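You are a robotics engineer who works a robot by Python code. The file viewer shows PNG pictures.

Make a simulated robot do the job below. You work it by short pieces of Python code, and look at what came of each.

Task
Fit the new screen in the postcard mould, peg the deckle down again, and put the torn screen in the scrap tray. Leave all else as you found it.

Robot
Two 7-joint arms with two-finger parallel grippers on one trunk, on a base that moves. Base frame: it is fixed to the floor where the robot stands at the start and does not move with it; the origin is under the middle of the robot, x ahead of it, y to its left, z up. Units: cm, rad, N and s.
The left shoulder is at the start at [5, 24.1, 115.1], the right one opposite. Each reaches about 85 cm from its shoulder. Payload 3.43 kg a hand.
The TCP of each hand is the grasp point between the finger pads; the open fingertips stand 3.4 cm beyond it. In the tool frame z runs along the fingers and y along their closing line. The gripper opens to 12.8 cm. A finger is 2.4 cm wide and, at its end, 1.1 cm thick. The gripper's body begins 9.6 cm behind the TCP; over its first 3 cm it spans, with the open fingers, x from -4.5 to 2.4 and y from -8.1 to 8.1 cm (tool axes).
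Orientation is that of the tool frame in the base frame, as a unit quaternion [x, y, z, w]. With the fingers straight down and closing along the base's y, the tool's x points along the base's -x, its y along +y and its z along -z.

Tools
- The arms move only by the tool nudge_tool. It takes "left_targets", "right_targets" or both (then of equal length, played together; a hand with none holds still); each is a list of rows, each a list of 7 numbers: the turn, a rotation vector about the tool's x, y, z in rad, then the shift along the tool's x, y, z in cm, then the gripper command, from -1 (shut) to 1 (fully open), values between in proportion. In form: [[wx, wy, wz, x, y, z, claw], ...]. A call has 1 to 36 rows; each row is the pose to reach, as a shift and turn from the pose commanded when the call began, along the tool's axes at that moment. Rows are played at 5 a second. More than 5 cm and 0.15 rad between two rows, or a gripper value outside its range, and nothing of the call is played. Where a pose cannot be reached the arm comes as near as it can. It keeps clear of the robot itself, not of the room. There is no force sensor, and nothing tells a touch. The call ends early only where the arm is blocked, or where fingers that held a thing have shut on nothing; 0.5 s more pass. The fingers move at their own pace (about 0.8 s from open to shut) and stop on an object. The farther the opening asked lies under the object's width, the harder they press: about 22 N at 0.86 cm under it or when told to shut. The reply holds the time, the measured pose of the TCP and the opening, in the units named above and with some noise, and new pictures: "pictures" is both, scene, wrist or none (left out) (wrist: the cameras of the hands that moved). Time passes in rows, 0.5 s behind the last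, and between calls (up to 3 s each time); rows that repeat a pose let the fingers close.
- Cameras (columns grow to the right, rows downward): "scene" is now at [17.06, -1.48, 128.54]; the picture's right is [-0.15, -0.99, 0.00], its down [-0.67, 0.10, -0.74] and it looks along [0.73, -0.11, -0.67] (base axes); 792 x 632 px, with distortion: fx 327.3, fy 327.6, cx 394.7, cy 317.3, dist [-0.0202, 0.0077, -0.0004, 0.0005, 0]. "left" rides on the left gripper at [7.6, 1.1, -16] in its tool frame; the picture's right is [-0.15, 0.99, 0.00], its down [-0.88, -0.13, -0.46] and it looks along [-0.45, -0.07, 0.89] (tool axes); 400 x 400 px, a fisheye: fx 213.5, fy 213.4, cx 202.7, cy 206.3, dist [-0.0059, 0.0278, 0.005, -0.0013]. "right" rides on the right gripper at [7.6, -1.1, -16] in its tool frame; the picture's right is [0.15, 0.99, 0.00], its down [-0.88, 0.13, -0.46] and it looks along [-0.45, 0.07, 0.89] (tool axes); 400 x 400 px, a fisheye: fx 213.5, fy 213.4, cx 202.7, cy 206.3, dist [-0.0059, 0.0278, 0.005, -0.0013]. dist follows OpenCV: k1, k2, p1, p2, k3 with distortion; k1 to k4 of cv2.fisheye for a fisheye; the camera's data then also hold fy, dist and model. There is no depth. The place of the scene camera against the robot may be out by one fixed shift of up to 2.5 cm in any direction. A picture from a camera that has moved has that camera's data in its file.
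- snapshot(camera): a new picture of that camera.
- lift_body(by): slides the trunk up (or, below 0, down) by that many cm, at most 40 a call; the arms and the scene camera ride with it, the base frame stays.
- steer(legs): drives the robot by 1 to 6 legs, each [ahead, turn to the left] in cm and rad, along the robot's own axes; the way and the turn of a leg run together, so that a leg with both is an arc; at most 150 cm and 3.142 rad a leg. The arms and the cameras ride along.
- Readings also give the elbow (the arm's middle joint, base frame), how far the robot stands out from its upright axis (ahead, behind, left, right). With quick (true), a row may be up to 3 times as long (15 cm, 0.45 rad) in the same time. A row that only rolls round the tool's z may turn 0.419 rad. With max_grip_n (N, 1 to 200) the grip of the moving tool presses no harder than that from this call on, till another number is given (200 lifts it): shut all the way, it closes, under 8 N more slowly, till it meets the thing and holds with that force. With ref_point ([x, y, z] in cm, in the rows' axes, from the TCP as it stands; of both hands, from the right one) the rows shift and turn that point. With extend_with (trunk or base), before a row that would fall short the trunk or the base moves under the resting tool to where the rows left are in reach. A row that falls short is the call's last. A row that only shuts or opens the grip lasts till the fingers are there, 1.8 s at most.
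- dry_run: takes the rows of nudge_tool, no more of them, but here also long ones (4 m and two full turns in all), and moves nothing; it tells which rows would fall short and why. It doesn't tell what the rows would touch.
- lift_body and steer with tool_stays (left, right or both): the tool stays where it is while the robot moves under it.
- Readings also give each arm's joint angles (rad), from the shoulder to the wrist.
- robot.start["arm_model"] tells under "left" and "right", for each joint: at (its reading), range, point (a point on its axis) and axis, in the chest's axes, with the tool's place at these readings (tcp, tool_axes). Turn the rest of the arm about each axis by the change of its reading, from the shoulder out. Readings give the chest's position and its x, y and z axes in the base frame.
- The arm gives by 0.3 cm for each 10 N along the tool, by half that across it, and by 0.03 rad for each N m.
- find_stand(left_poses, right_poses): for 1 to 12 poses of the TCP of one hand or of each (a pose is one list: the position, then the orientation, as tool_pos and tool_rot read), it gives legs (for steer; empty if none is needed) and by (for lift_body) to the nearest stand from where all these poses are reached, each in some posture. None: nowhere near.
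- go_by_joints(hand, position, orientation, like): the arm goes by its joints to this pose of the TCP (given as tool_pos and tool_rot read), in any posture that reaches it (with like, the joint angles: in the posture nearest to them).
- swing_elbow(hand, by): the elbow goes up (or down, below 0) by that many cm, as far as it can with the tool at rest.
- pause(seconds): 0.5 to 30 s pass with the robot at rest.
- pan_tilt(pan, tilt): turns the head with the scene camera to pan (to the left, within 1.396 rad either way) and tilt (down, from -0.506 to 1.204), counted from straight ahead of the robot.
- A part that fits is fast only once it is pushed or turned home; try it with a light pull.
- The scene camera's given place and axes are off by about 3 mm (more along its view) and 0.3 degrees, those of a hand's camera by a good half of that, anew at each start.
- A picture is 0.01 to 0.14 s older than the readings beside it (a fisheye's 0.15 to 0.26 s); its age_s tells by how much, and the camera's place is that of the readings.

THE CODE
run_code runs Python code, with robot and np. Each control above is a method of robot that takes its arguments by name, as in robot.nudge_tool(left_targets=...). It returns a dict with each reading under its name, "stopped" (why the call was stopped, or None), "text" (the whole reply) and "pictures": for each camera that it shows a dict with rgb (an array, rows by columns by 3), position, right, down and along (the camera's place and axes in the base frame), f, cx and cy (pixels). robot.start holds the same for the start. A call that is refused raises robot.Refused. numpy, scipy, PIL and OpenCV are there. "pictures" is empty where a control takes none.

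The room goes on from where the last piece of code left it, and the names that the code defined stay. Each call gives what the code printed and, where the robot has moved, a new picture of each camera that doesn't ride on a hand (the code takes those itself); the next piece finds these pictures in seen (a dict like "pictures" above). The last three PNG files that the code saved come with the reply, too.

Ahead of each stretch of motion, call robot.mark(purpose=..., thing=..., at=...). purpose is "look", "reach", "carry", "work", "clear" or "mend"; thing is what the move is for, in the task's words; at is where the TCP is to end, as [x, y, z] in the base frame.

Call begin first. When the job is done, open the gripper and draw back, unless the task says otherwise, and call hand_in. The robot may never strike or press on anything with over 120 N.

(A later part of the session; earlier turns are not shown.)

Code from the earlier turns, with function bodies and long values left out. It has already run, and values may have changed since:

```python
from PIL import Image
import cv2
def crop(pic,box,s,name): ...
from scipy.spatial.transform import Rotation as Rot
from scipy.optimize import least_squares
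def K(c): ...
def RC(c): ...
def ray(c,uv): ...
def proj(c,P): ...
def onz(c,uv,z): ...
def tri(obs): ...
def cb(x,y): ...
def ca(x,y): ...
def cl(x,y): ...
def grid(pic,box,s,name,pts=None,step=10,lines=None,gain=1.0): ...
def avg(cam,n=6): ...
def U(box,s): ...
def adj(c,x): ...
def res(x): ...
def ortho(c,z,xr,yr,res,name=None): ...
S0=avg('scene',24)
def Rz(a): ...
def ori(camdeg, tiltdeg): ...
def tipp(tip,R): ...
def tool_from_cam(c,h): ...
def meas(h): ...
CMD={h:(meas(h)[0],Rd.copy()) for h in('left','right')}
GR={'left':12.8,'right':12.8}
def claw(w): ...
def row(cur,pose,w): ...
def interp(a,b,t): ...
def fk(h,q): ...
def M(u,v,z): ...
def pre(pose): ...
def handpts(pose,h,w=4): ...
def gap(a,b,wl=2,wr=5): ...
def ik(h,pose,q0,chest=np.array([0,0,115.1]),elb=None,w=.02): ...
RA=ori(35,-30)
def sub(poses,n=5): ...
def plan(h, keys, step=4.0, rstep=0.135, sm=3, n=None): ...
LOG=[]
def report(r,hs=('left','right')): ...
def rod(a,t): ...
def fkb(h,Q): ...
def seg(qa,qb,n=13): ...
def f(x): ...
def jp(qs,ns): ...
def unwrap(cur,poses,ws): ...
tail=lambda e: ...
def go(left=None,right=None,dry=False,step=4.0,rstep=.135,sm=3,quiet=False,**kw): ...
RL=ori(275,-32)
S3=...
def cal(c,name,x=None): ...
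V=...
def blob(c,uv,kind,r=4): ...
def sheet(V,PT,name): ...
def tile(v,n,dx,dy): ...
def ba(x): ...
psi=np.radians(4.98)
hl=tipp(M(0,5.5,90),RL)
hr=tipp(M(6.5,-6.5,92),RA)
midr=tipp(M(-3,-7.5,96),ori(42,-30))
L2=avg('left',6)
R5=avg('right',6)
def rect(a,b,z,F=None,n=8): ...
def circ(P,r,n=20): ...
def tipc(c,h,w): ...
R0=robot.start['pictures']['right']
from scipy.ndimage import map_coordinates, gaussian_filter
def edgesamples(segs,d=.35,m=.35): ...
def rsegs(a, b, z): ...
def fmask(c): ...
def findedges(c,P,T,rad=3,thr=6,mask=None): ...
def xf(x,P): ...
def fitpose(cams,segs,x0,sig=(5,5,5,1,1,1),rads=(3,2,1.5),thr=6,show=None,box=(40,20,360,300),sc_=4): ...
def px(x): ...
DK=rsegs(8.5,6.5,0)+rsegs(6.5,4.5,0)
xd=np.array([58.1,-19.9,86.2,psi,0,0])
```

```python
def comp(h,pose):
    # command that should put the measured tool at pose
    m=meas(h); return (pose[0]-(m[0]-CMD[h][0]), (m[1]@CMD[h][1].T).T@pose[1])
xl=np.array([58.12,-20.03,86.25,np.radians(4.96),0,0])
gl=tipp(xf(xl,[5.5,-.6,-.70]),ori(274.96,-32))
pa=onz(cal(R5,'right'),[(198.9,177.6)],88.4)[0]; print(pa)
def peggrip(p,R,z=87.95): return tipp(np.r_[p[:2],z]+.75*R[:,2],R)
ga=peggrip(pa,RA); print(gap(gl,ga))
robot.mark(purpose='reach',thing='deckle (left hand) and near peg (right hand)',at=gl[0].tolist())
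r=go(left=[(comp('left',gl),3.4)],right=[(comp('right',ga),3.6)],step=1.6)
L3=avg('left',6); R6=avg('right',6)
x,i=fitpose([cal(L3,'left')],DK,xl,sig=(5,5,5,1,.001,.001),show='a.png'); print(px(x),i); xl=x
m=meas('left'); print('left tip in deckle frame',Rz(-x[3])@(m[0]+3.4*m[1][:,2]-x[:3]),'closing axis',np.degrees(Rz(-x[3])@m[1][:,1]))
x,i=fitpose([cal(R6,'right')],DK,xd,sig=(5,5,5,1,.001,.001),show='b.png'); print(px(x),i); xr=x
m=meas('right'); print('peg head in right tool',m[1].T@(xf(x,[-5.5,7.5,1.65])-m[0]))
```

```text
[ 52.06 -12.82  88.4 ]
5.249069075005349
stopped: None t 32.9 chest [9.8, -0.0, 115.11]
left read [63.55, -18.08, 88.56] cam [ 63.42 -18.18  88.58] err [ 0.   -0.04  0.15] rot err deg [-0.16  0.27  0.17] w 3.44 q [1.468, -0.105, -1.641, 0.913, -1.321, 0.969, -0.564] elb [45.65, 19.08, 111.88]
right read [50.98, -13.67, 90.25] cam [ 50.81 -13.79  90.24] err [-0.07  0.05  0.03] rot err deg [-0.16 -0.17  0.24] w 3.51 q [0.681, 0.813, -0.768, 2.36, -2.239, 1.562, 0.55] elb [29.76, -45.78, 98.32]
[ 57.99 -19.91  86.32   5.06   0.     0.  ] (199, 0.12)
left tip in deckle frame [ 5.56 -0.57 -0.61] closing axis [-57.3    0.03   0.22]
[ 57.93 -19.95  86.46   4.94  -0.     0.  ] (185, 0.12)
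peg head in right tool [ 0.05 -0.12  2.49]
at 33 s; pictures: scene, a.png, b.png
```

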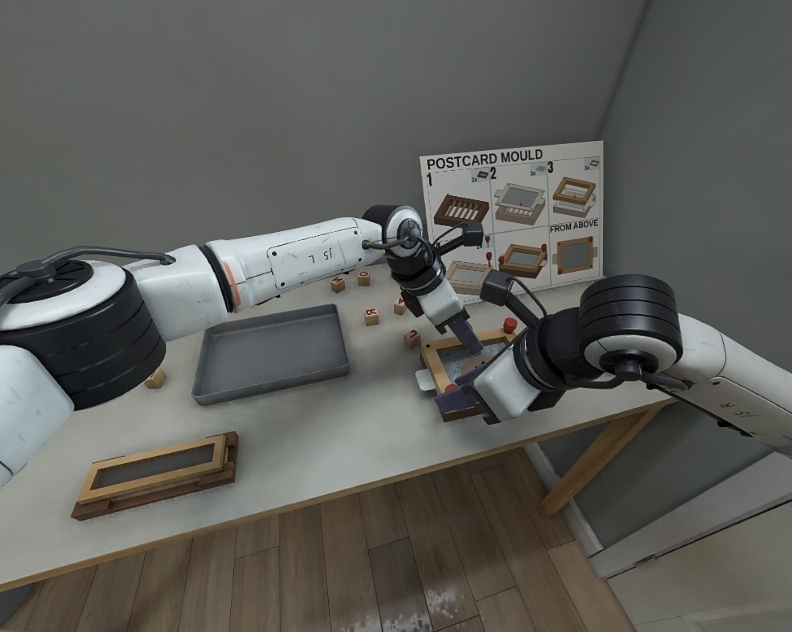

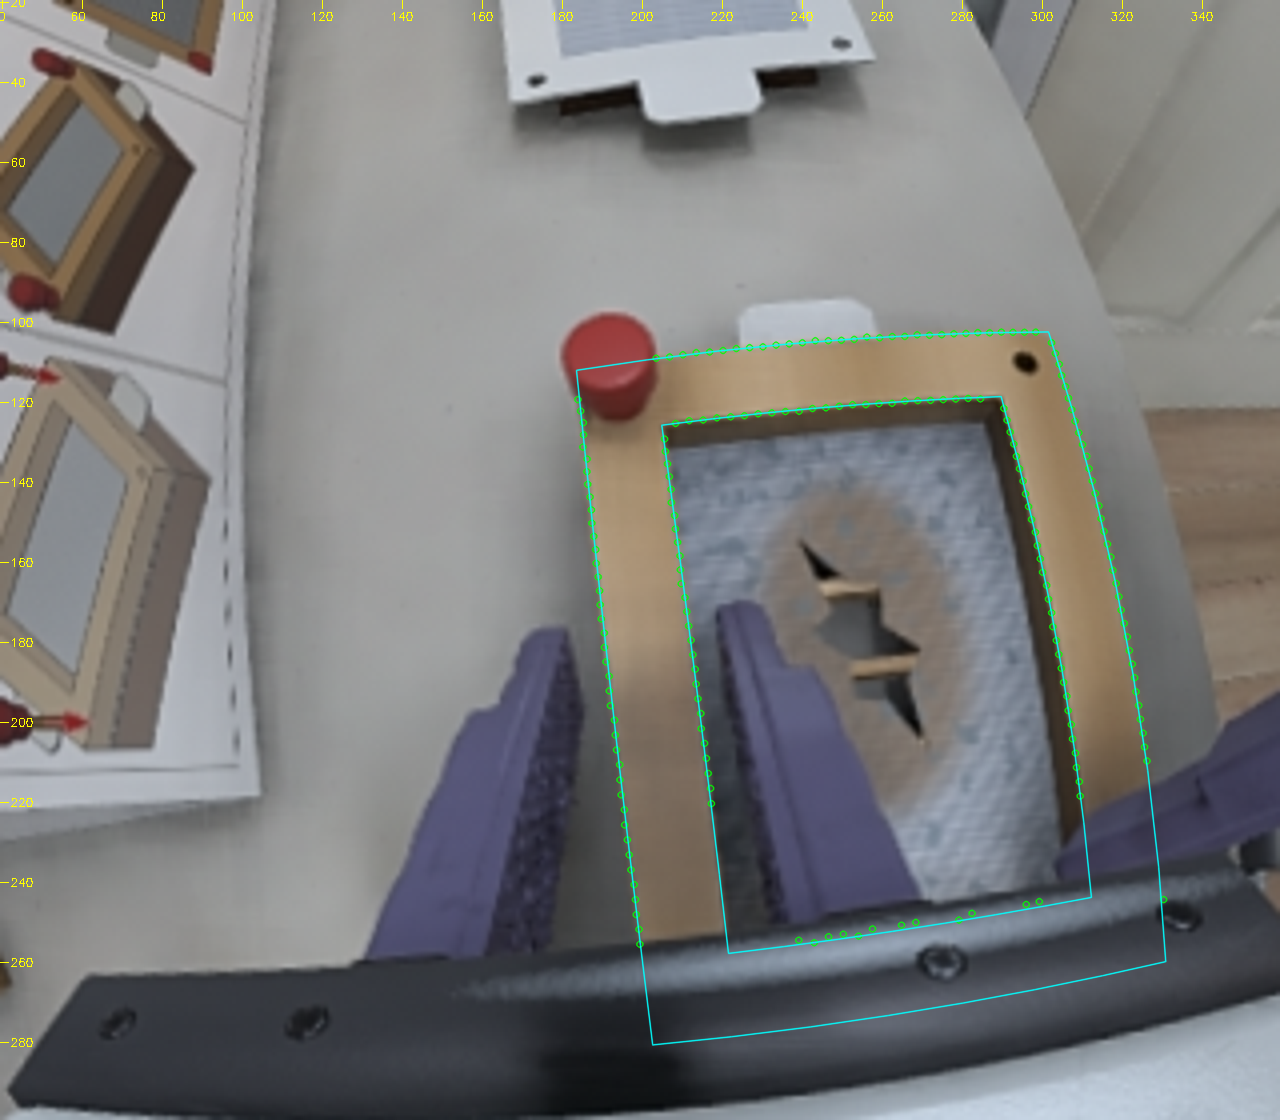

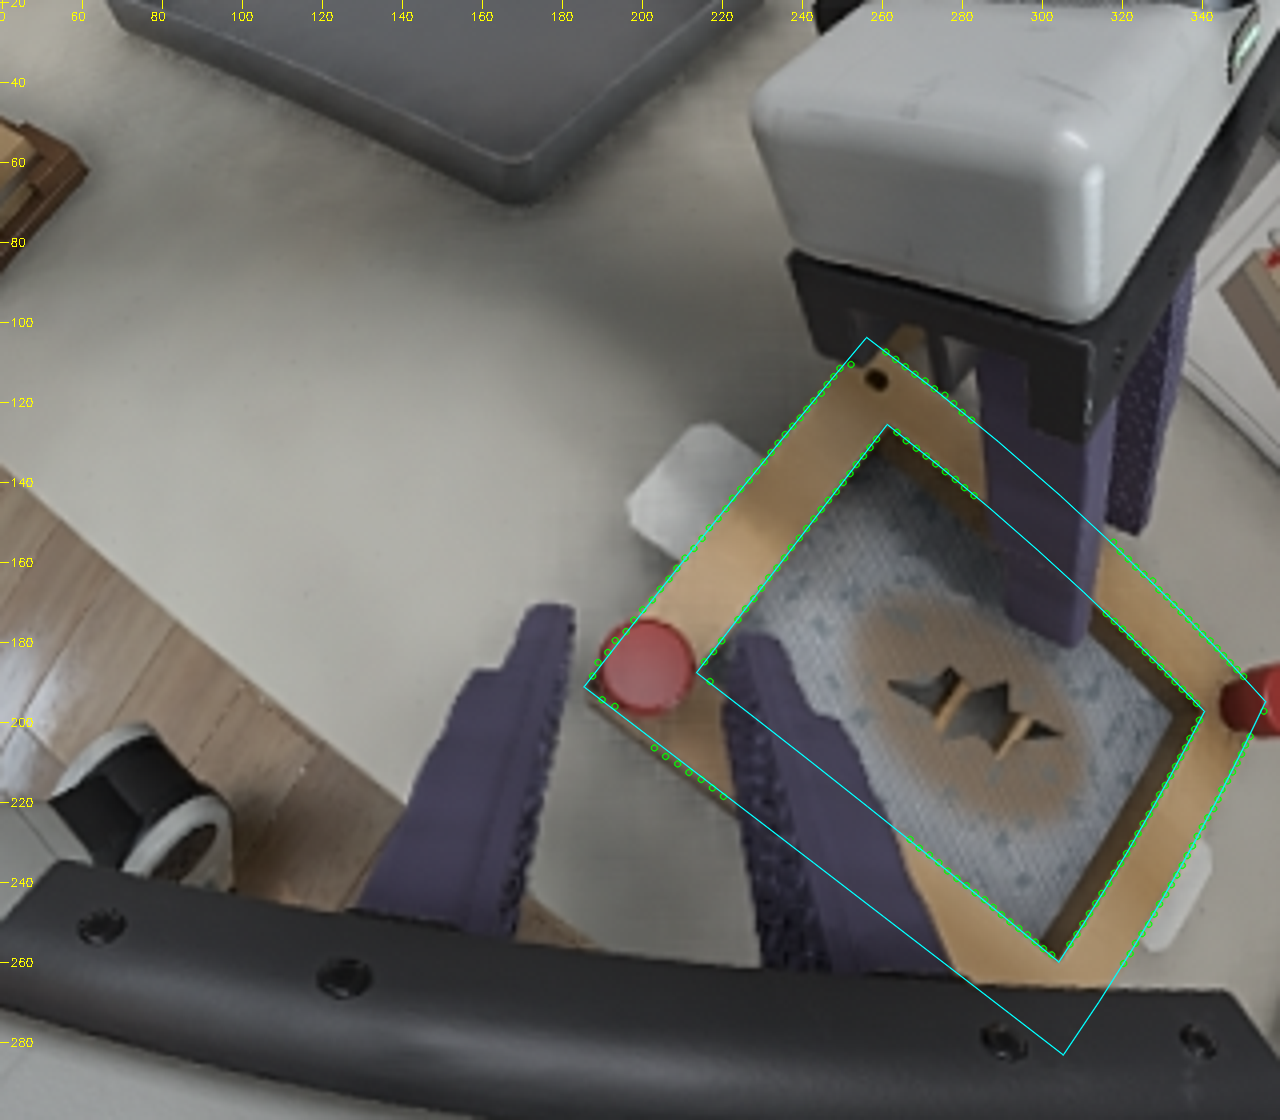

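```python
def sh(pose,d): return (pose[0]+np.array(d,float),pose[1])
def grip(**ws):
    kw={k:ws.pop(k) for k in list(ws) if k not in('left','right')}
    r=robot.nudge_tool(**{h+'_targets':[[0,0,0,0,0,0,claw(w)]] for h,w in ws.items()},**kw)
    for h,w in ws.items(): GR[h]=w
    report(r,ws); return r
def intool(h,c,x):
    p,R=tool_from_cam(c,h); Rx=Rz(x[3])@Rot.from_rotvec([x[4],x[5],0]).as_matrix(); return (R.T@(x[:3]-p),R.T@Rx)
def tipin(h,c,x):
    p,R=tool_from_cam(c,h); Rx=Rz(x[3])@Rot.from_rotvec([x[4],x[5],0]).as_matrix(); return Rx.T@(p+3.4*R[:,2]-x[:3])
robot.mark(purpose='reach',thing='deckle (left hand) and near peg (right hand)',at=CMD['right'][0].tolist())
r=go(left=[(sh(CMD['left'],[-.04,0,-.08]),2.4),(sh(CMD['left'],[-.04,0,-.09]),0,.004)],right=[(sh(CMD['right'],-.11*RA[:,1]),2.8),(sh(CMD['right'],-.12*RA[:,1]),0,.004)],step=.1,sm=1)
L4=avg('left',6); R7=avg('right',6); S5=avg('scene',6)
x,i=fitpose([cal(L4,'left')],DK,xl,sig=(5,5,5,1,.001,.001),show='a.png'); print(px(x),i,tipin('left',L4,x))
x,i=fitpose([cal(R7,'right')],DK,xr,sig=(5,5,5,1,.001,.001),show='b.png'); print(px(x),i,tipin('right',R7,x))
```

```text
stopped: None t 34.9 chest [9.79, -0.0, 115.12]
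left read [63.54, -18.09, 88.55] cam [ 63.41 -18.18  88.57] err [ 0.03 -0.05  0.23] rot err deg [-0.17  0.27  0.13] w 1.94 q [1.468, -0.106, -1.641, 0.911, -1.321, 0.969, -0.565] elb [45.35, 18.79, 111.84]
right read [50.97, -13.48, 90.31] cam [ 50.97 -13.62  90.36] err [0.15 0.12 0.15] rot err deg [-0.07  0.18 -0.33] w 2.03 q [0.688, 0.805, -0.768, 2.356, -2.234, 1.574, 0.562] elb [30.39, -45.35, 98.52]
[ 58.03 -19.93  86.29   5.24   0.     0.  ] (174, 0.12) [ 5.5  -0.56 -0.59]
[ 58.12 -19.95  86.42   4.96  -0.01   0.  ] (181, 0.11) [-5.11  7.77  0.99]
at 35 s; pictures: scene, a.png, b.png
```

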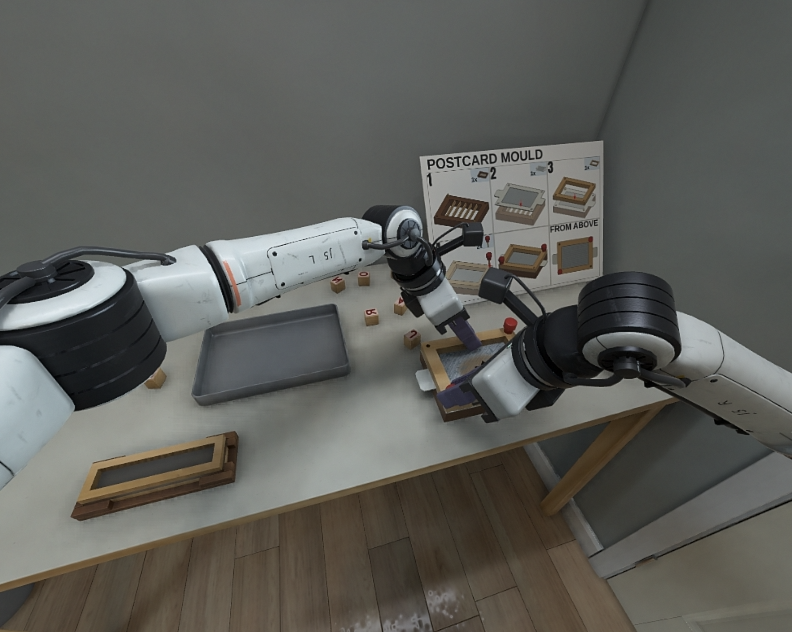

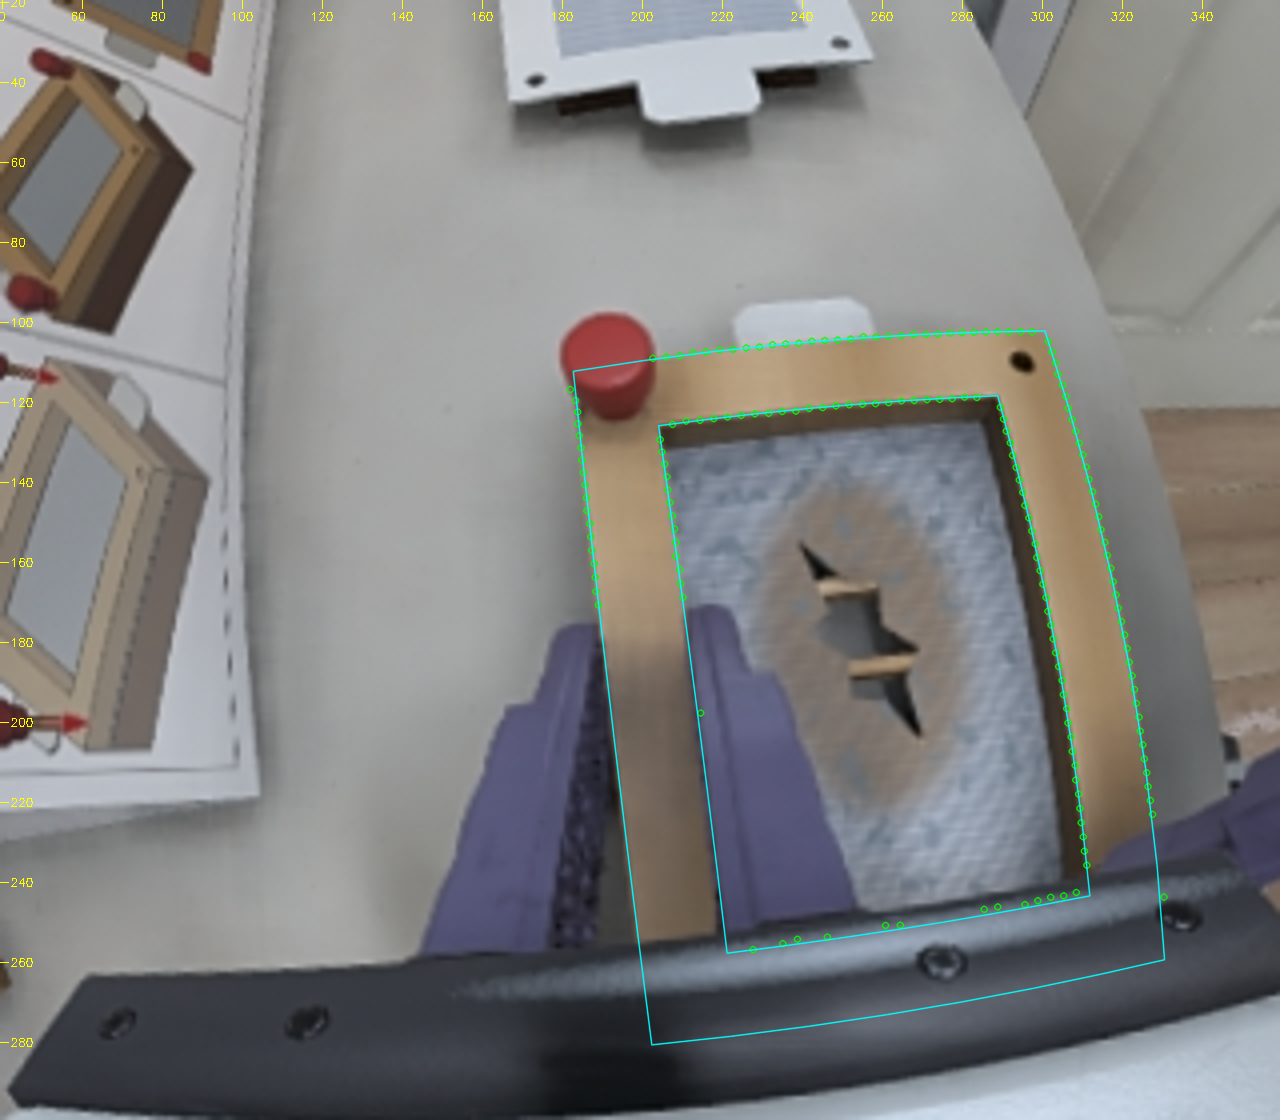

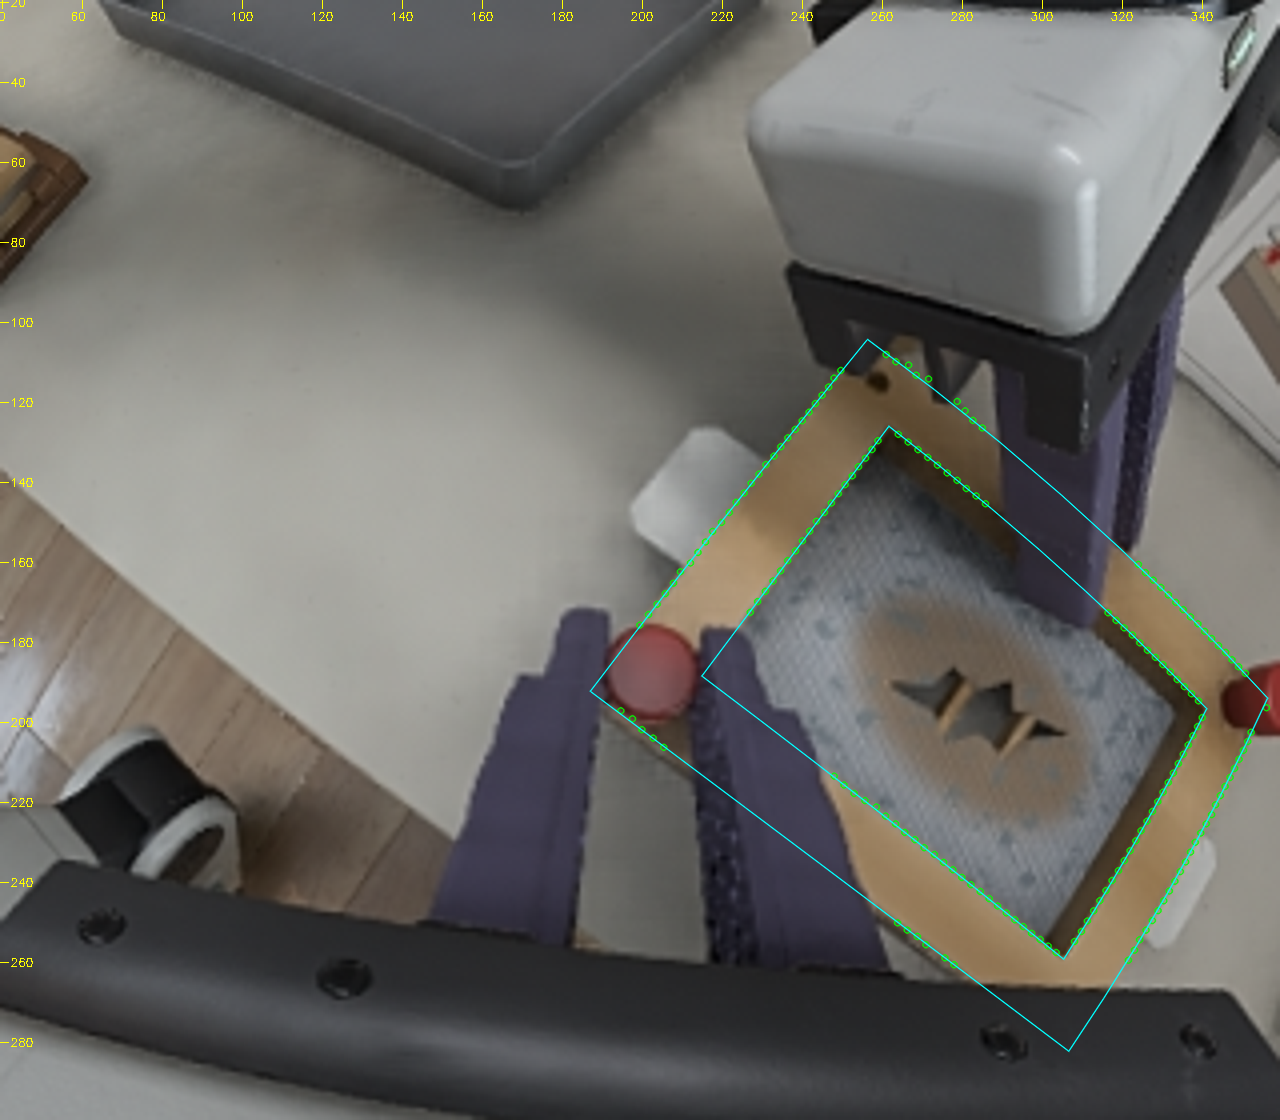

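```python
GL=CMD['left']; GA=CMD['right']
robot.mark(purpose='work',thing='near peg: pull it loose',at=(GA[0]+[0,0,.8]).tolist())
r=go(right=[(sh(GA,[0,0,.8]),0)],step=.2,sm=2)
L5=avg('left',6); R8=avg('right',6); S6=avg('scene',6)
x,i=fitpose([cal(L5,'left')],DK,xl,show='a.png'); print(px(x),i,tipin('left',L5,x))
x,i=fitpose([cal(R8,'right')],DK,xr,show='b.png'); print(px(x),i,tipin('right',R8,x))
x,i=fitpose([cal(R7,'right')],DK,xr); print('before',px(x),i,tipin('right',R7,x))
x,i=fitpose([cal(L4,'left')],DK,xl); print('before',px(x),i,tipin('left',L4,x))
Image.fromarray(np.hstack([S5['rgb'][310:430,400:530],S6['rgb'][310:430,400:530]])).resize((1560,720),Image.BICUBIC).save('c.png')
```

```text
stopped: None t 36.2 chest [9.82, -0.0, 115.11]
right read [50.86, -13.51, 90.9] cam [ 50.81 -13.56  90.9 ] err [-0.    0.18 -0.11] rot err deg [-0.14  0.57 -0.23] w 2.03 q [0.703, 0.801, -0.761, 2.358, -2.215, 1.592, 0.565] elb [30.33, -45.33, 98.59]
[ 58.06 -20.04  86.45   5.28   0.96   1.48] (178, 0.13) [ 5.49 -0.52 -0.54]
[ 58.02 -19.86  86.72   5.18   0.28   1.3 ] (184, 0.04) [-5.18  7.78  1.07]
before [ 58.13 -19.94  86.4    4.9   -0.24  -0.  ] (182, 0.11) [-5.12  7.76  1.04]
before [ 58.05 -19.95  86.29   5.11   0.29   0.33] (174, 0.14) [ 5.49 -0.53 -0.55]
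at 36 s; pictures: scene, a.png, b.png, c.png
```

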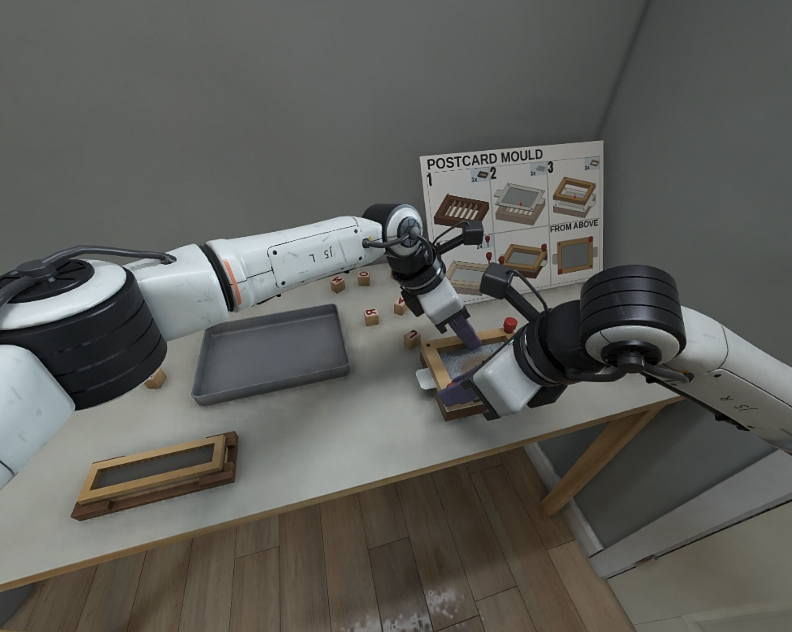

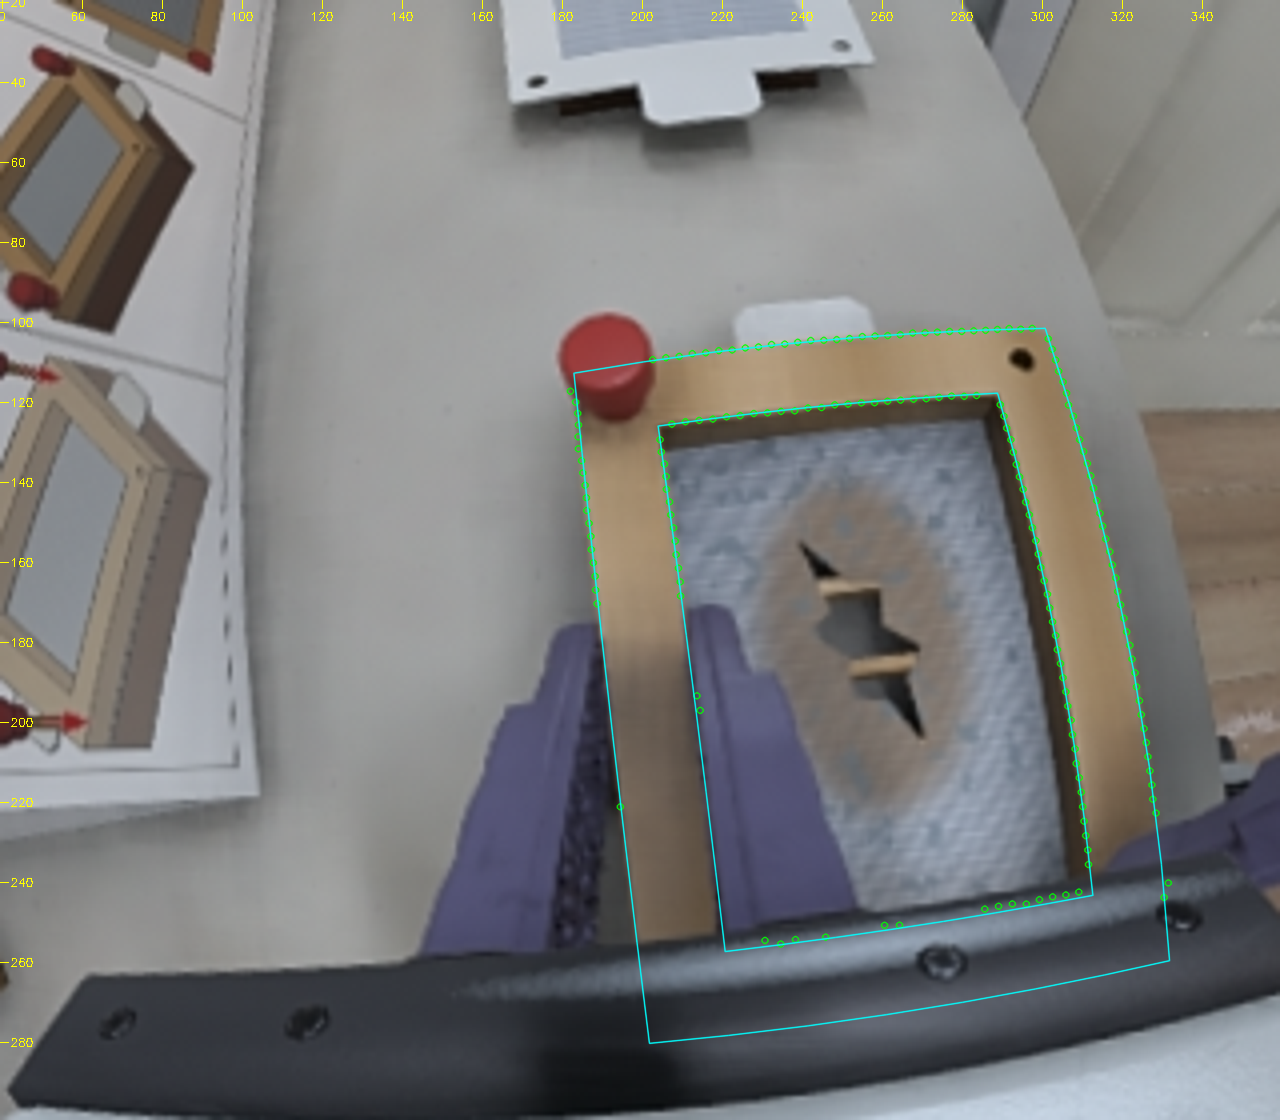

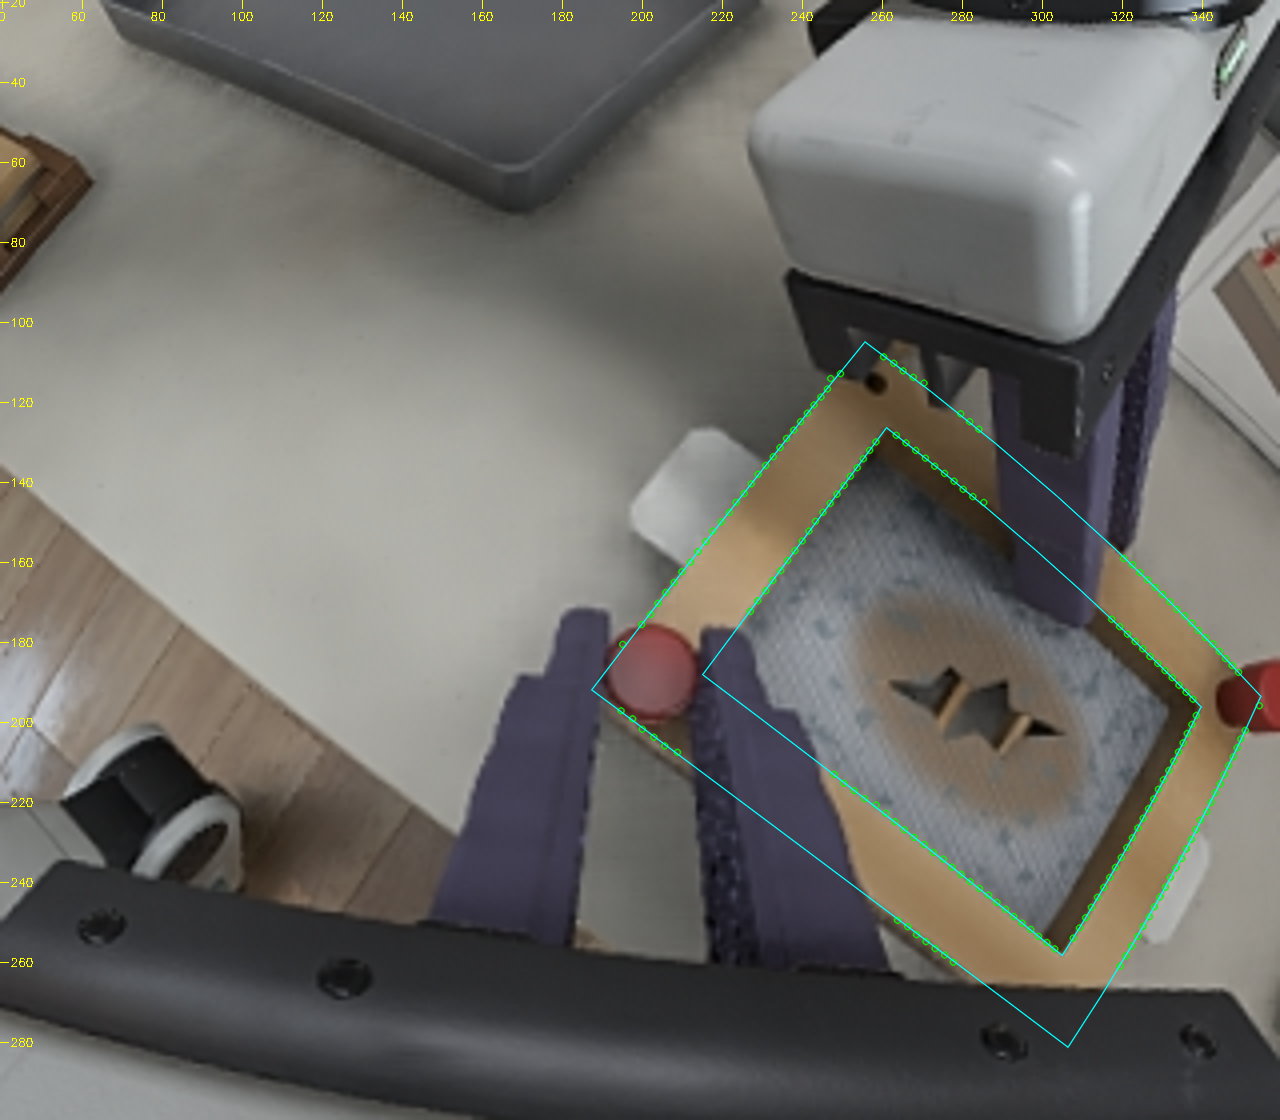

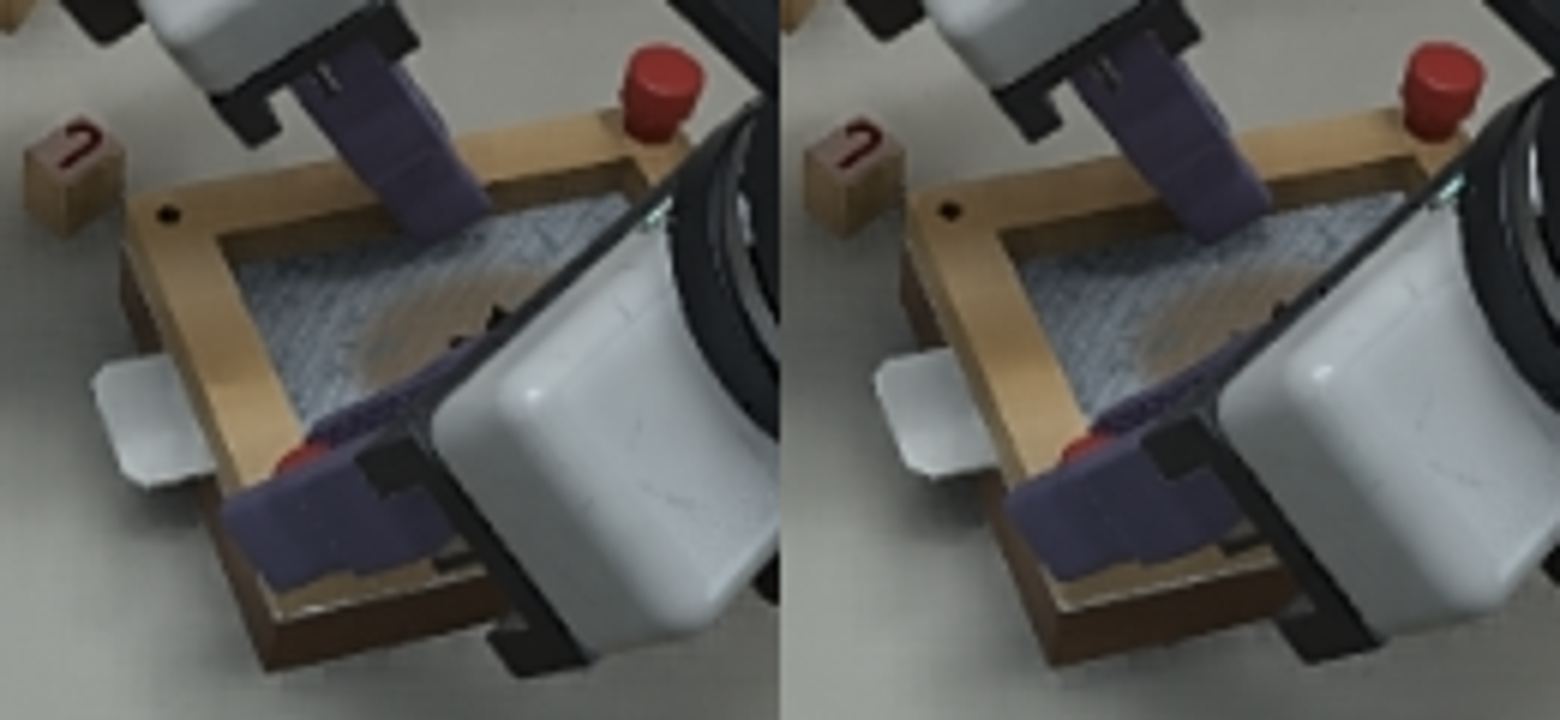

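```python
def dpose(a,b): return (b[0]+3.4*b[1][:,2])-(a[0]+3.4*a[1][:,2]), np.degrees(Rot.from_matrix(b[1]@a[1].T).as_rotvec())
print('left',dpose(tool_from_cam(L4,'left'),tool_from_cam(L5,'left')))
print('right',dpose(tool_from_cam(R7,'right'),tool_from_cam(R8,'right')))
print(LOG[-2]['left_joint angles'],LOG[-1]['left_joint angles'])
for h in('left','right'):
    P=[fkb(h,np.array([LOG[i][h+'_joint angles']])) for i in(-3,-2,-1)]; P=[(p[0,-1],Rot.from_matrix(R[0]).as_matrix()) for p,R in P]; print(h,dpose(P[0],P[1]),dpose(P[1],P[2]))
grid(L5,(0,80,110,230),8,'a.png',step=0)
grid(L5,(160,80,240,140),14,'b.png',step=0)
```

```text
left (array([-0.01, -0.05,  0.06]), array([0.05, 0.24, 0.15]))
right (array([-0.18,  0.06,  0.53]), array([-0.07,  0.38,  0.09]))
[1.468, -0.106, -1.641, 0.911, -1.321, 0.969, -0.565] [1.47, -0.108, -1.637, 0.906, -1.316, 0.976, -0.564]
left (array([ 0.04, -0.01, -0.  ]), array([ 0.01, -0.04,  0.01])) (array([-0.02, -0.03,  0.2 ]), array([-0.04,  0.37,  0.16]))
right (array([0.01, 0.06, 0.09]), array([ 0.09,  0.46, -0.56])) (array([-0.07, -0.02,  0.52]), array([-0.11,  0.22,  0.09]))
at 36 s; pictures: a.png, b.png
```

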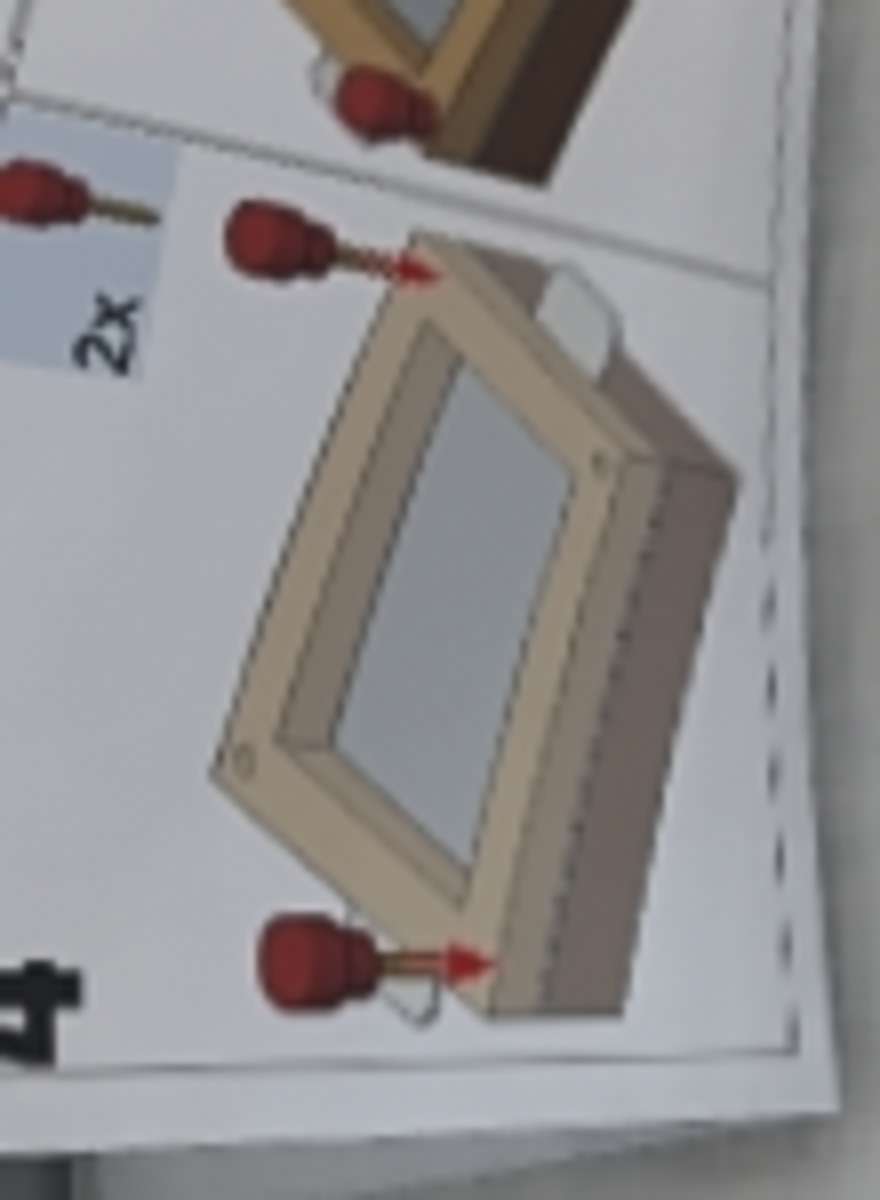

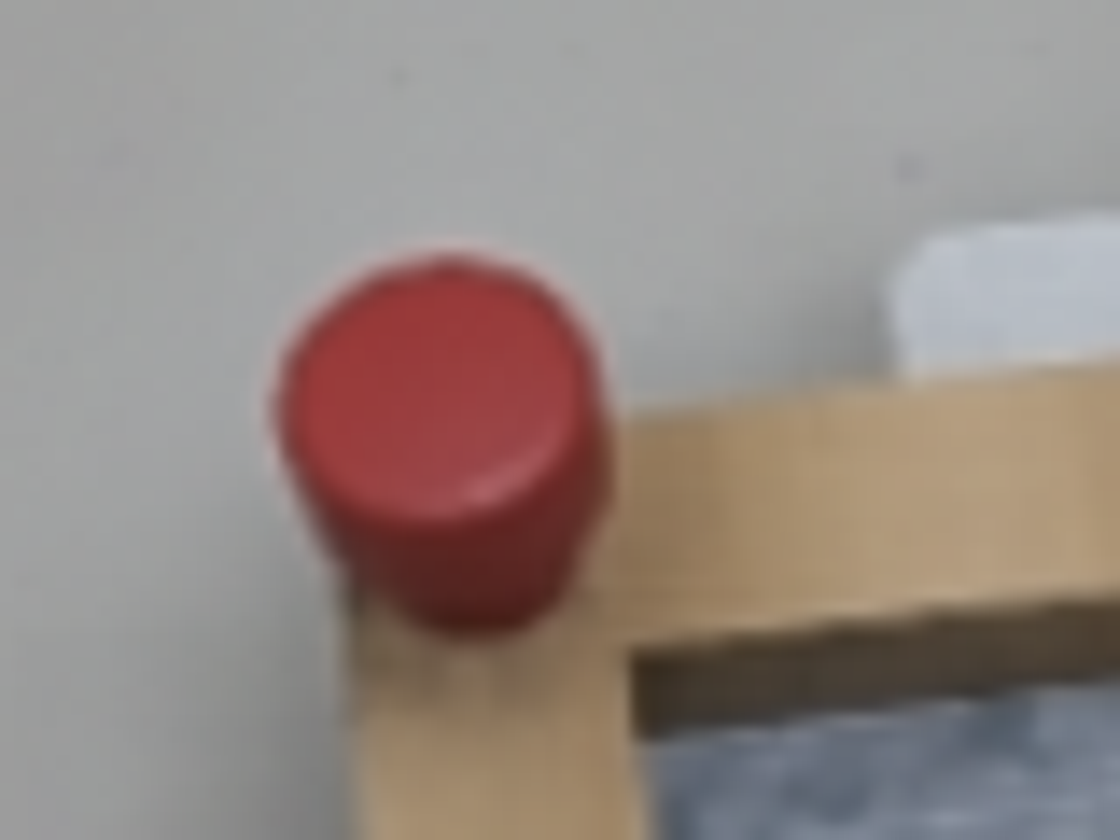

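```python
uax=Rz(psi)[:,1]; vax=Rz(psi)[:,0]
def rotabout(pose,P,rv):
    Q=Rot.from_rotvec(rv).as_matrix(); P=np.array(P,float); return (P+Q@(pose[0]-P),Q@pose[1])
GLp=sh(rotabout(GL,M(0,5.5,85.5),-uax*np.radians(1.0)),[0,0,-.45])
robot.mark(purpose='work',thing='near peg: pull it loose',at=(GA[0]+[0,0,1.2]).tolist())
r=go(left=[(GLp,0)],right=[(sh(GA,[0,0,1.2]),0)],step=.15,sm=2)
def look2():
    global Lc,Rc,Sc
    Lc=avg('left',6); Rc=avg('right',6); Sc=avg('scene',6)
    x,i=fitpose([cal(Lc,'left')],DK,xl,show='a.png'); print('L',px(x),i,tipin('left',Lc,x))
    x,i=fitpose([cal(Rc,'right')],DK,xr,show='b.png'); print('R',px(x),i,tipin('right',Rc,x))
    Image.fromarray(np.hstack([S5['rgb'][310:430,400:530],Sc['rgb'][310:430,400:530]])).resize((1560,720),Image.BICUBIC).save('c.png')
look2()
```

```text
stopped: None t 37.6 chest [9.81, 0.22, 114.97]
left read [63.58, -18.05, 88.59] cam [ 63.49 -18.16  88.51] err [ 0.16 -0.03  0.61] rot err deg [-0.43  0.47  0.57] w 2.01 q [1.489, -0.093, -1.677, 0.946, -1.306, 0.932, -0.541] elb [45.58, 19.45, 112.15]
right read [50.9, -13.61, 91.31] cam [ 50.97 -13.55  91.25] err [ 0.15  0.19 -0.15] rot err deg [-0.09  0.25 -0.11] w 2.03 q [0.714, 0.799, -0.756, 2.358, -2.204, 1.599, 0.565] elb [30.81, -45.26, 99.05]
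L [ 58.25 -19.97  86.66   5.33   1.     4.  ] (168, 0.13) [ 5.48 -0.53 -0.63]
R [ 58.19 -19.83  86.88   5.43   0.14   3.53] (179, 0.1) [-5.2   7.78  1.08]
at 38 s; pictures: scene, a.png, b.png, c.png
```

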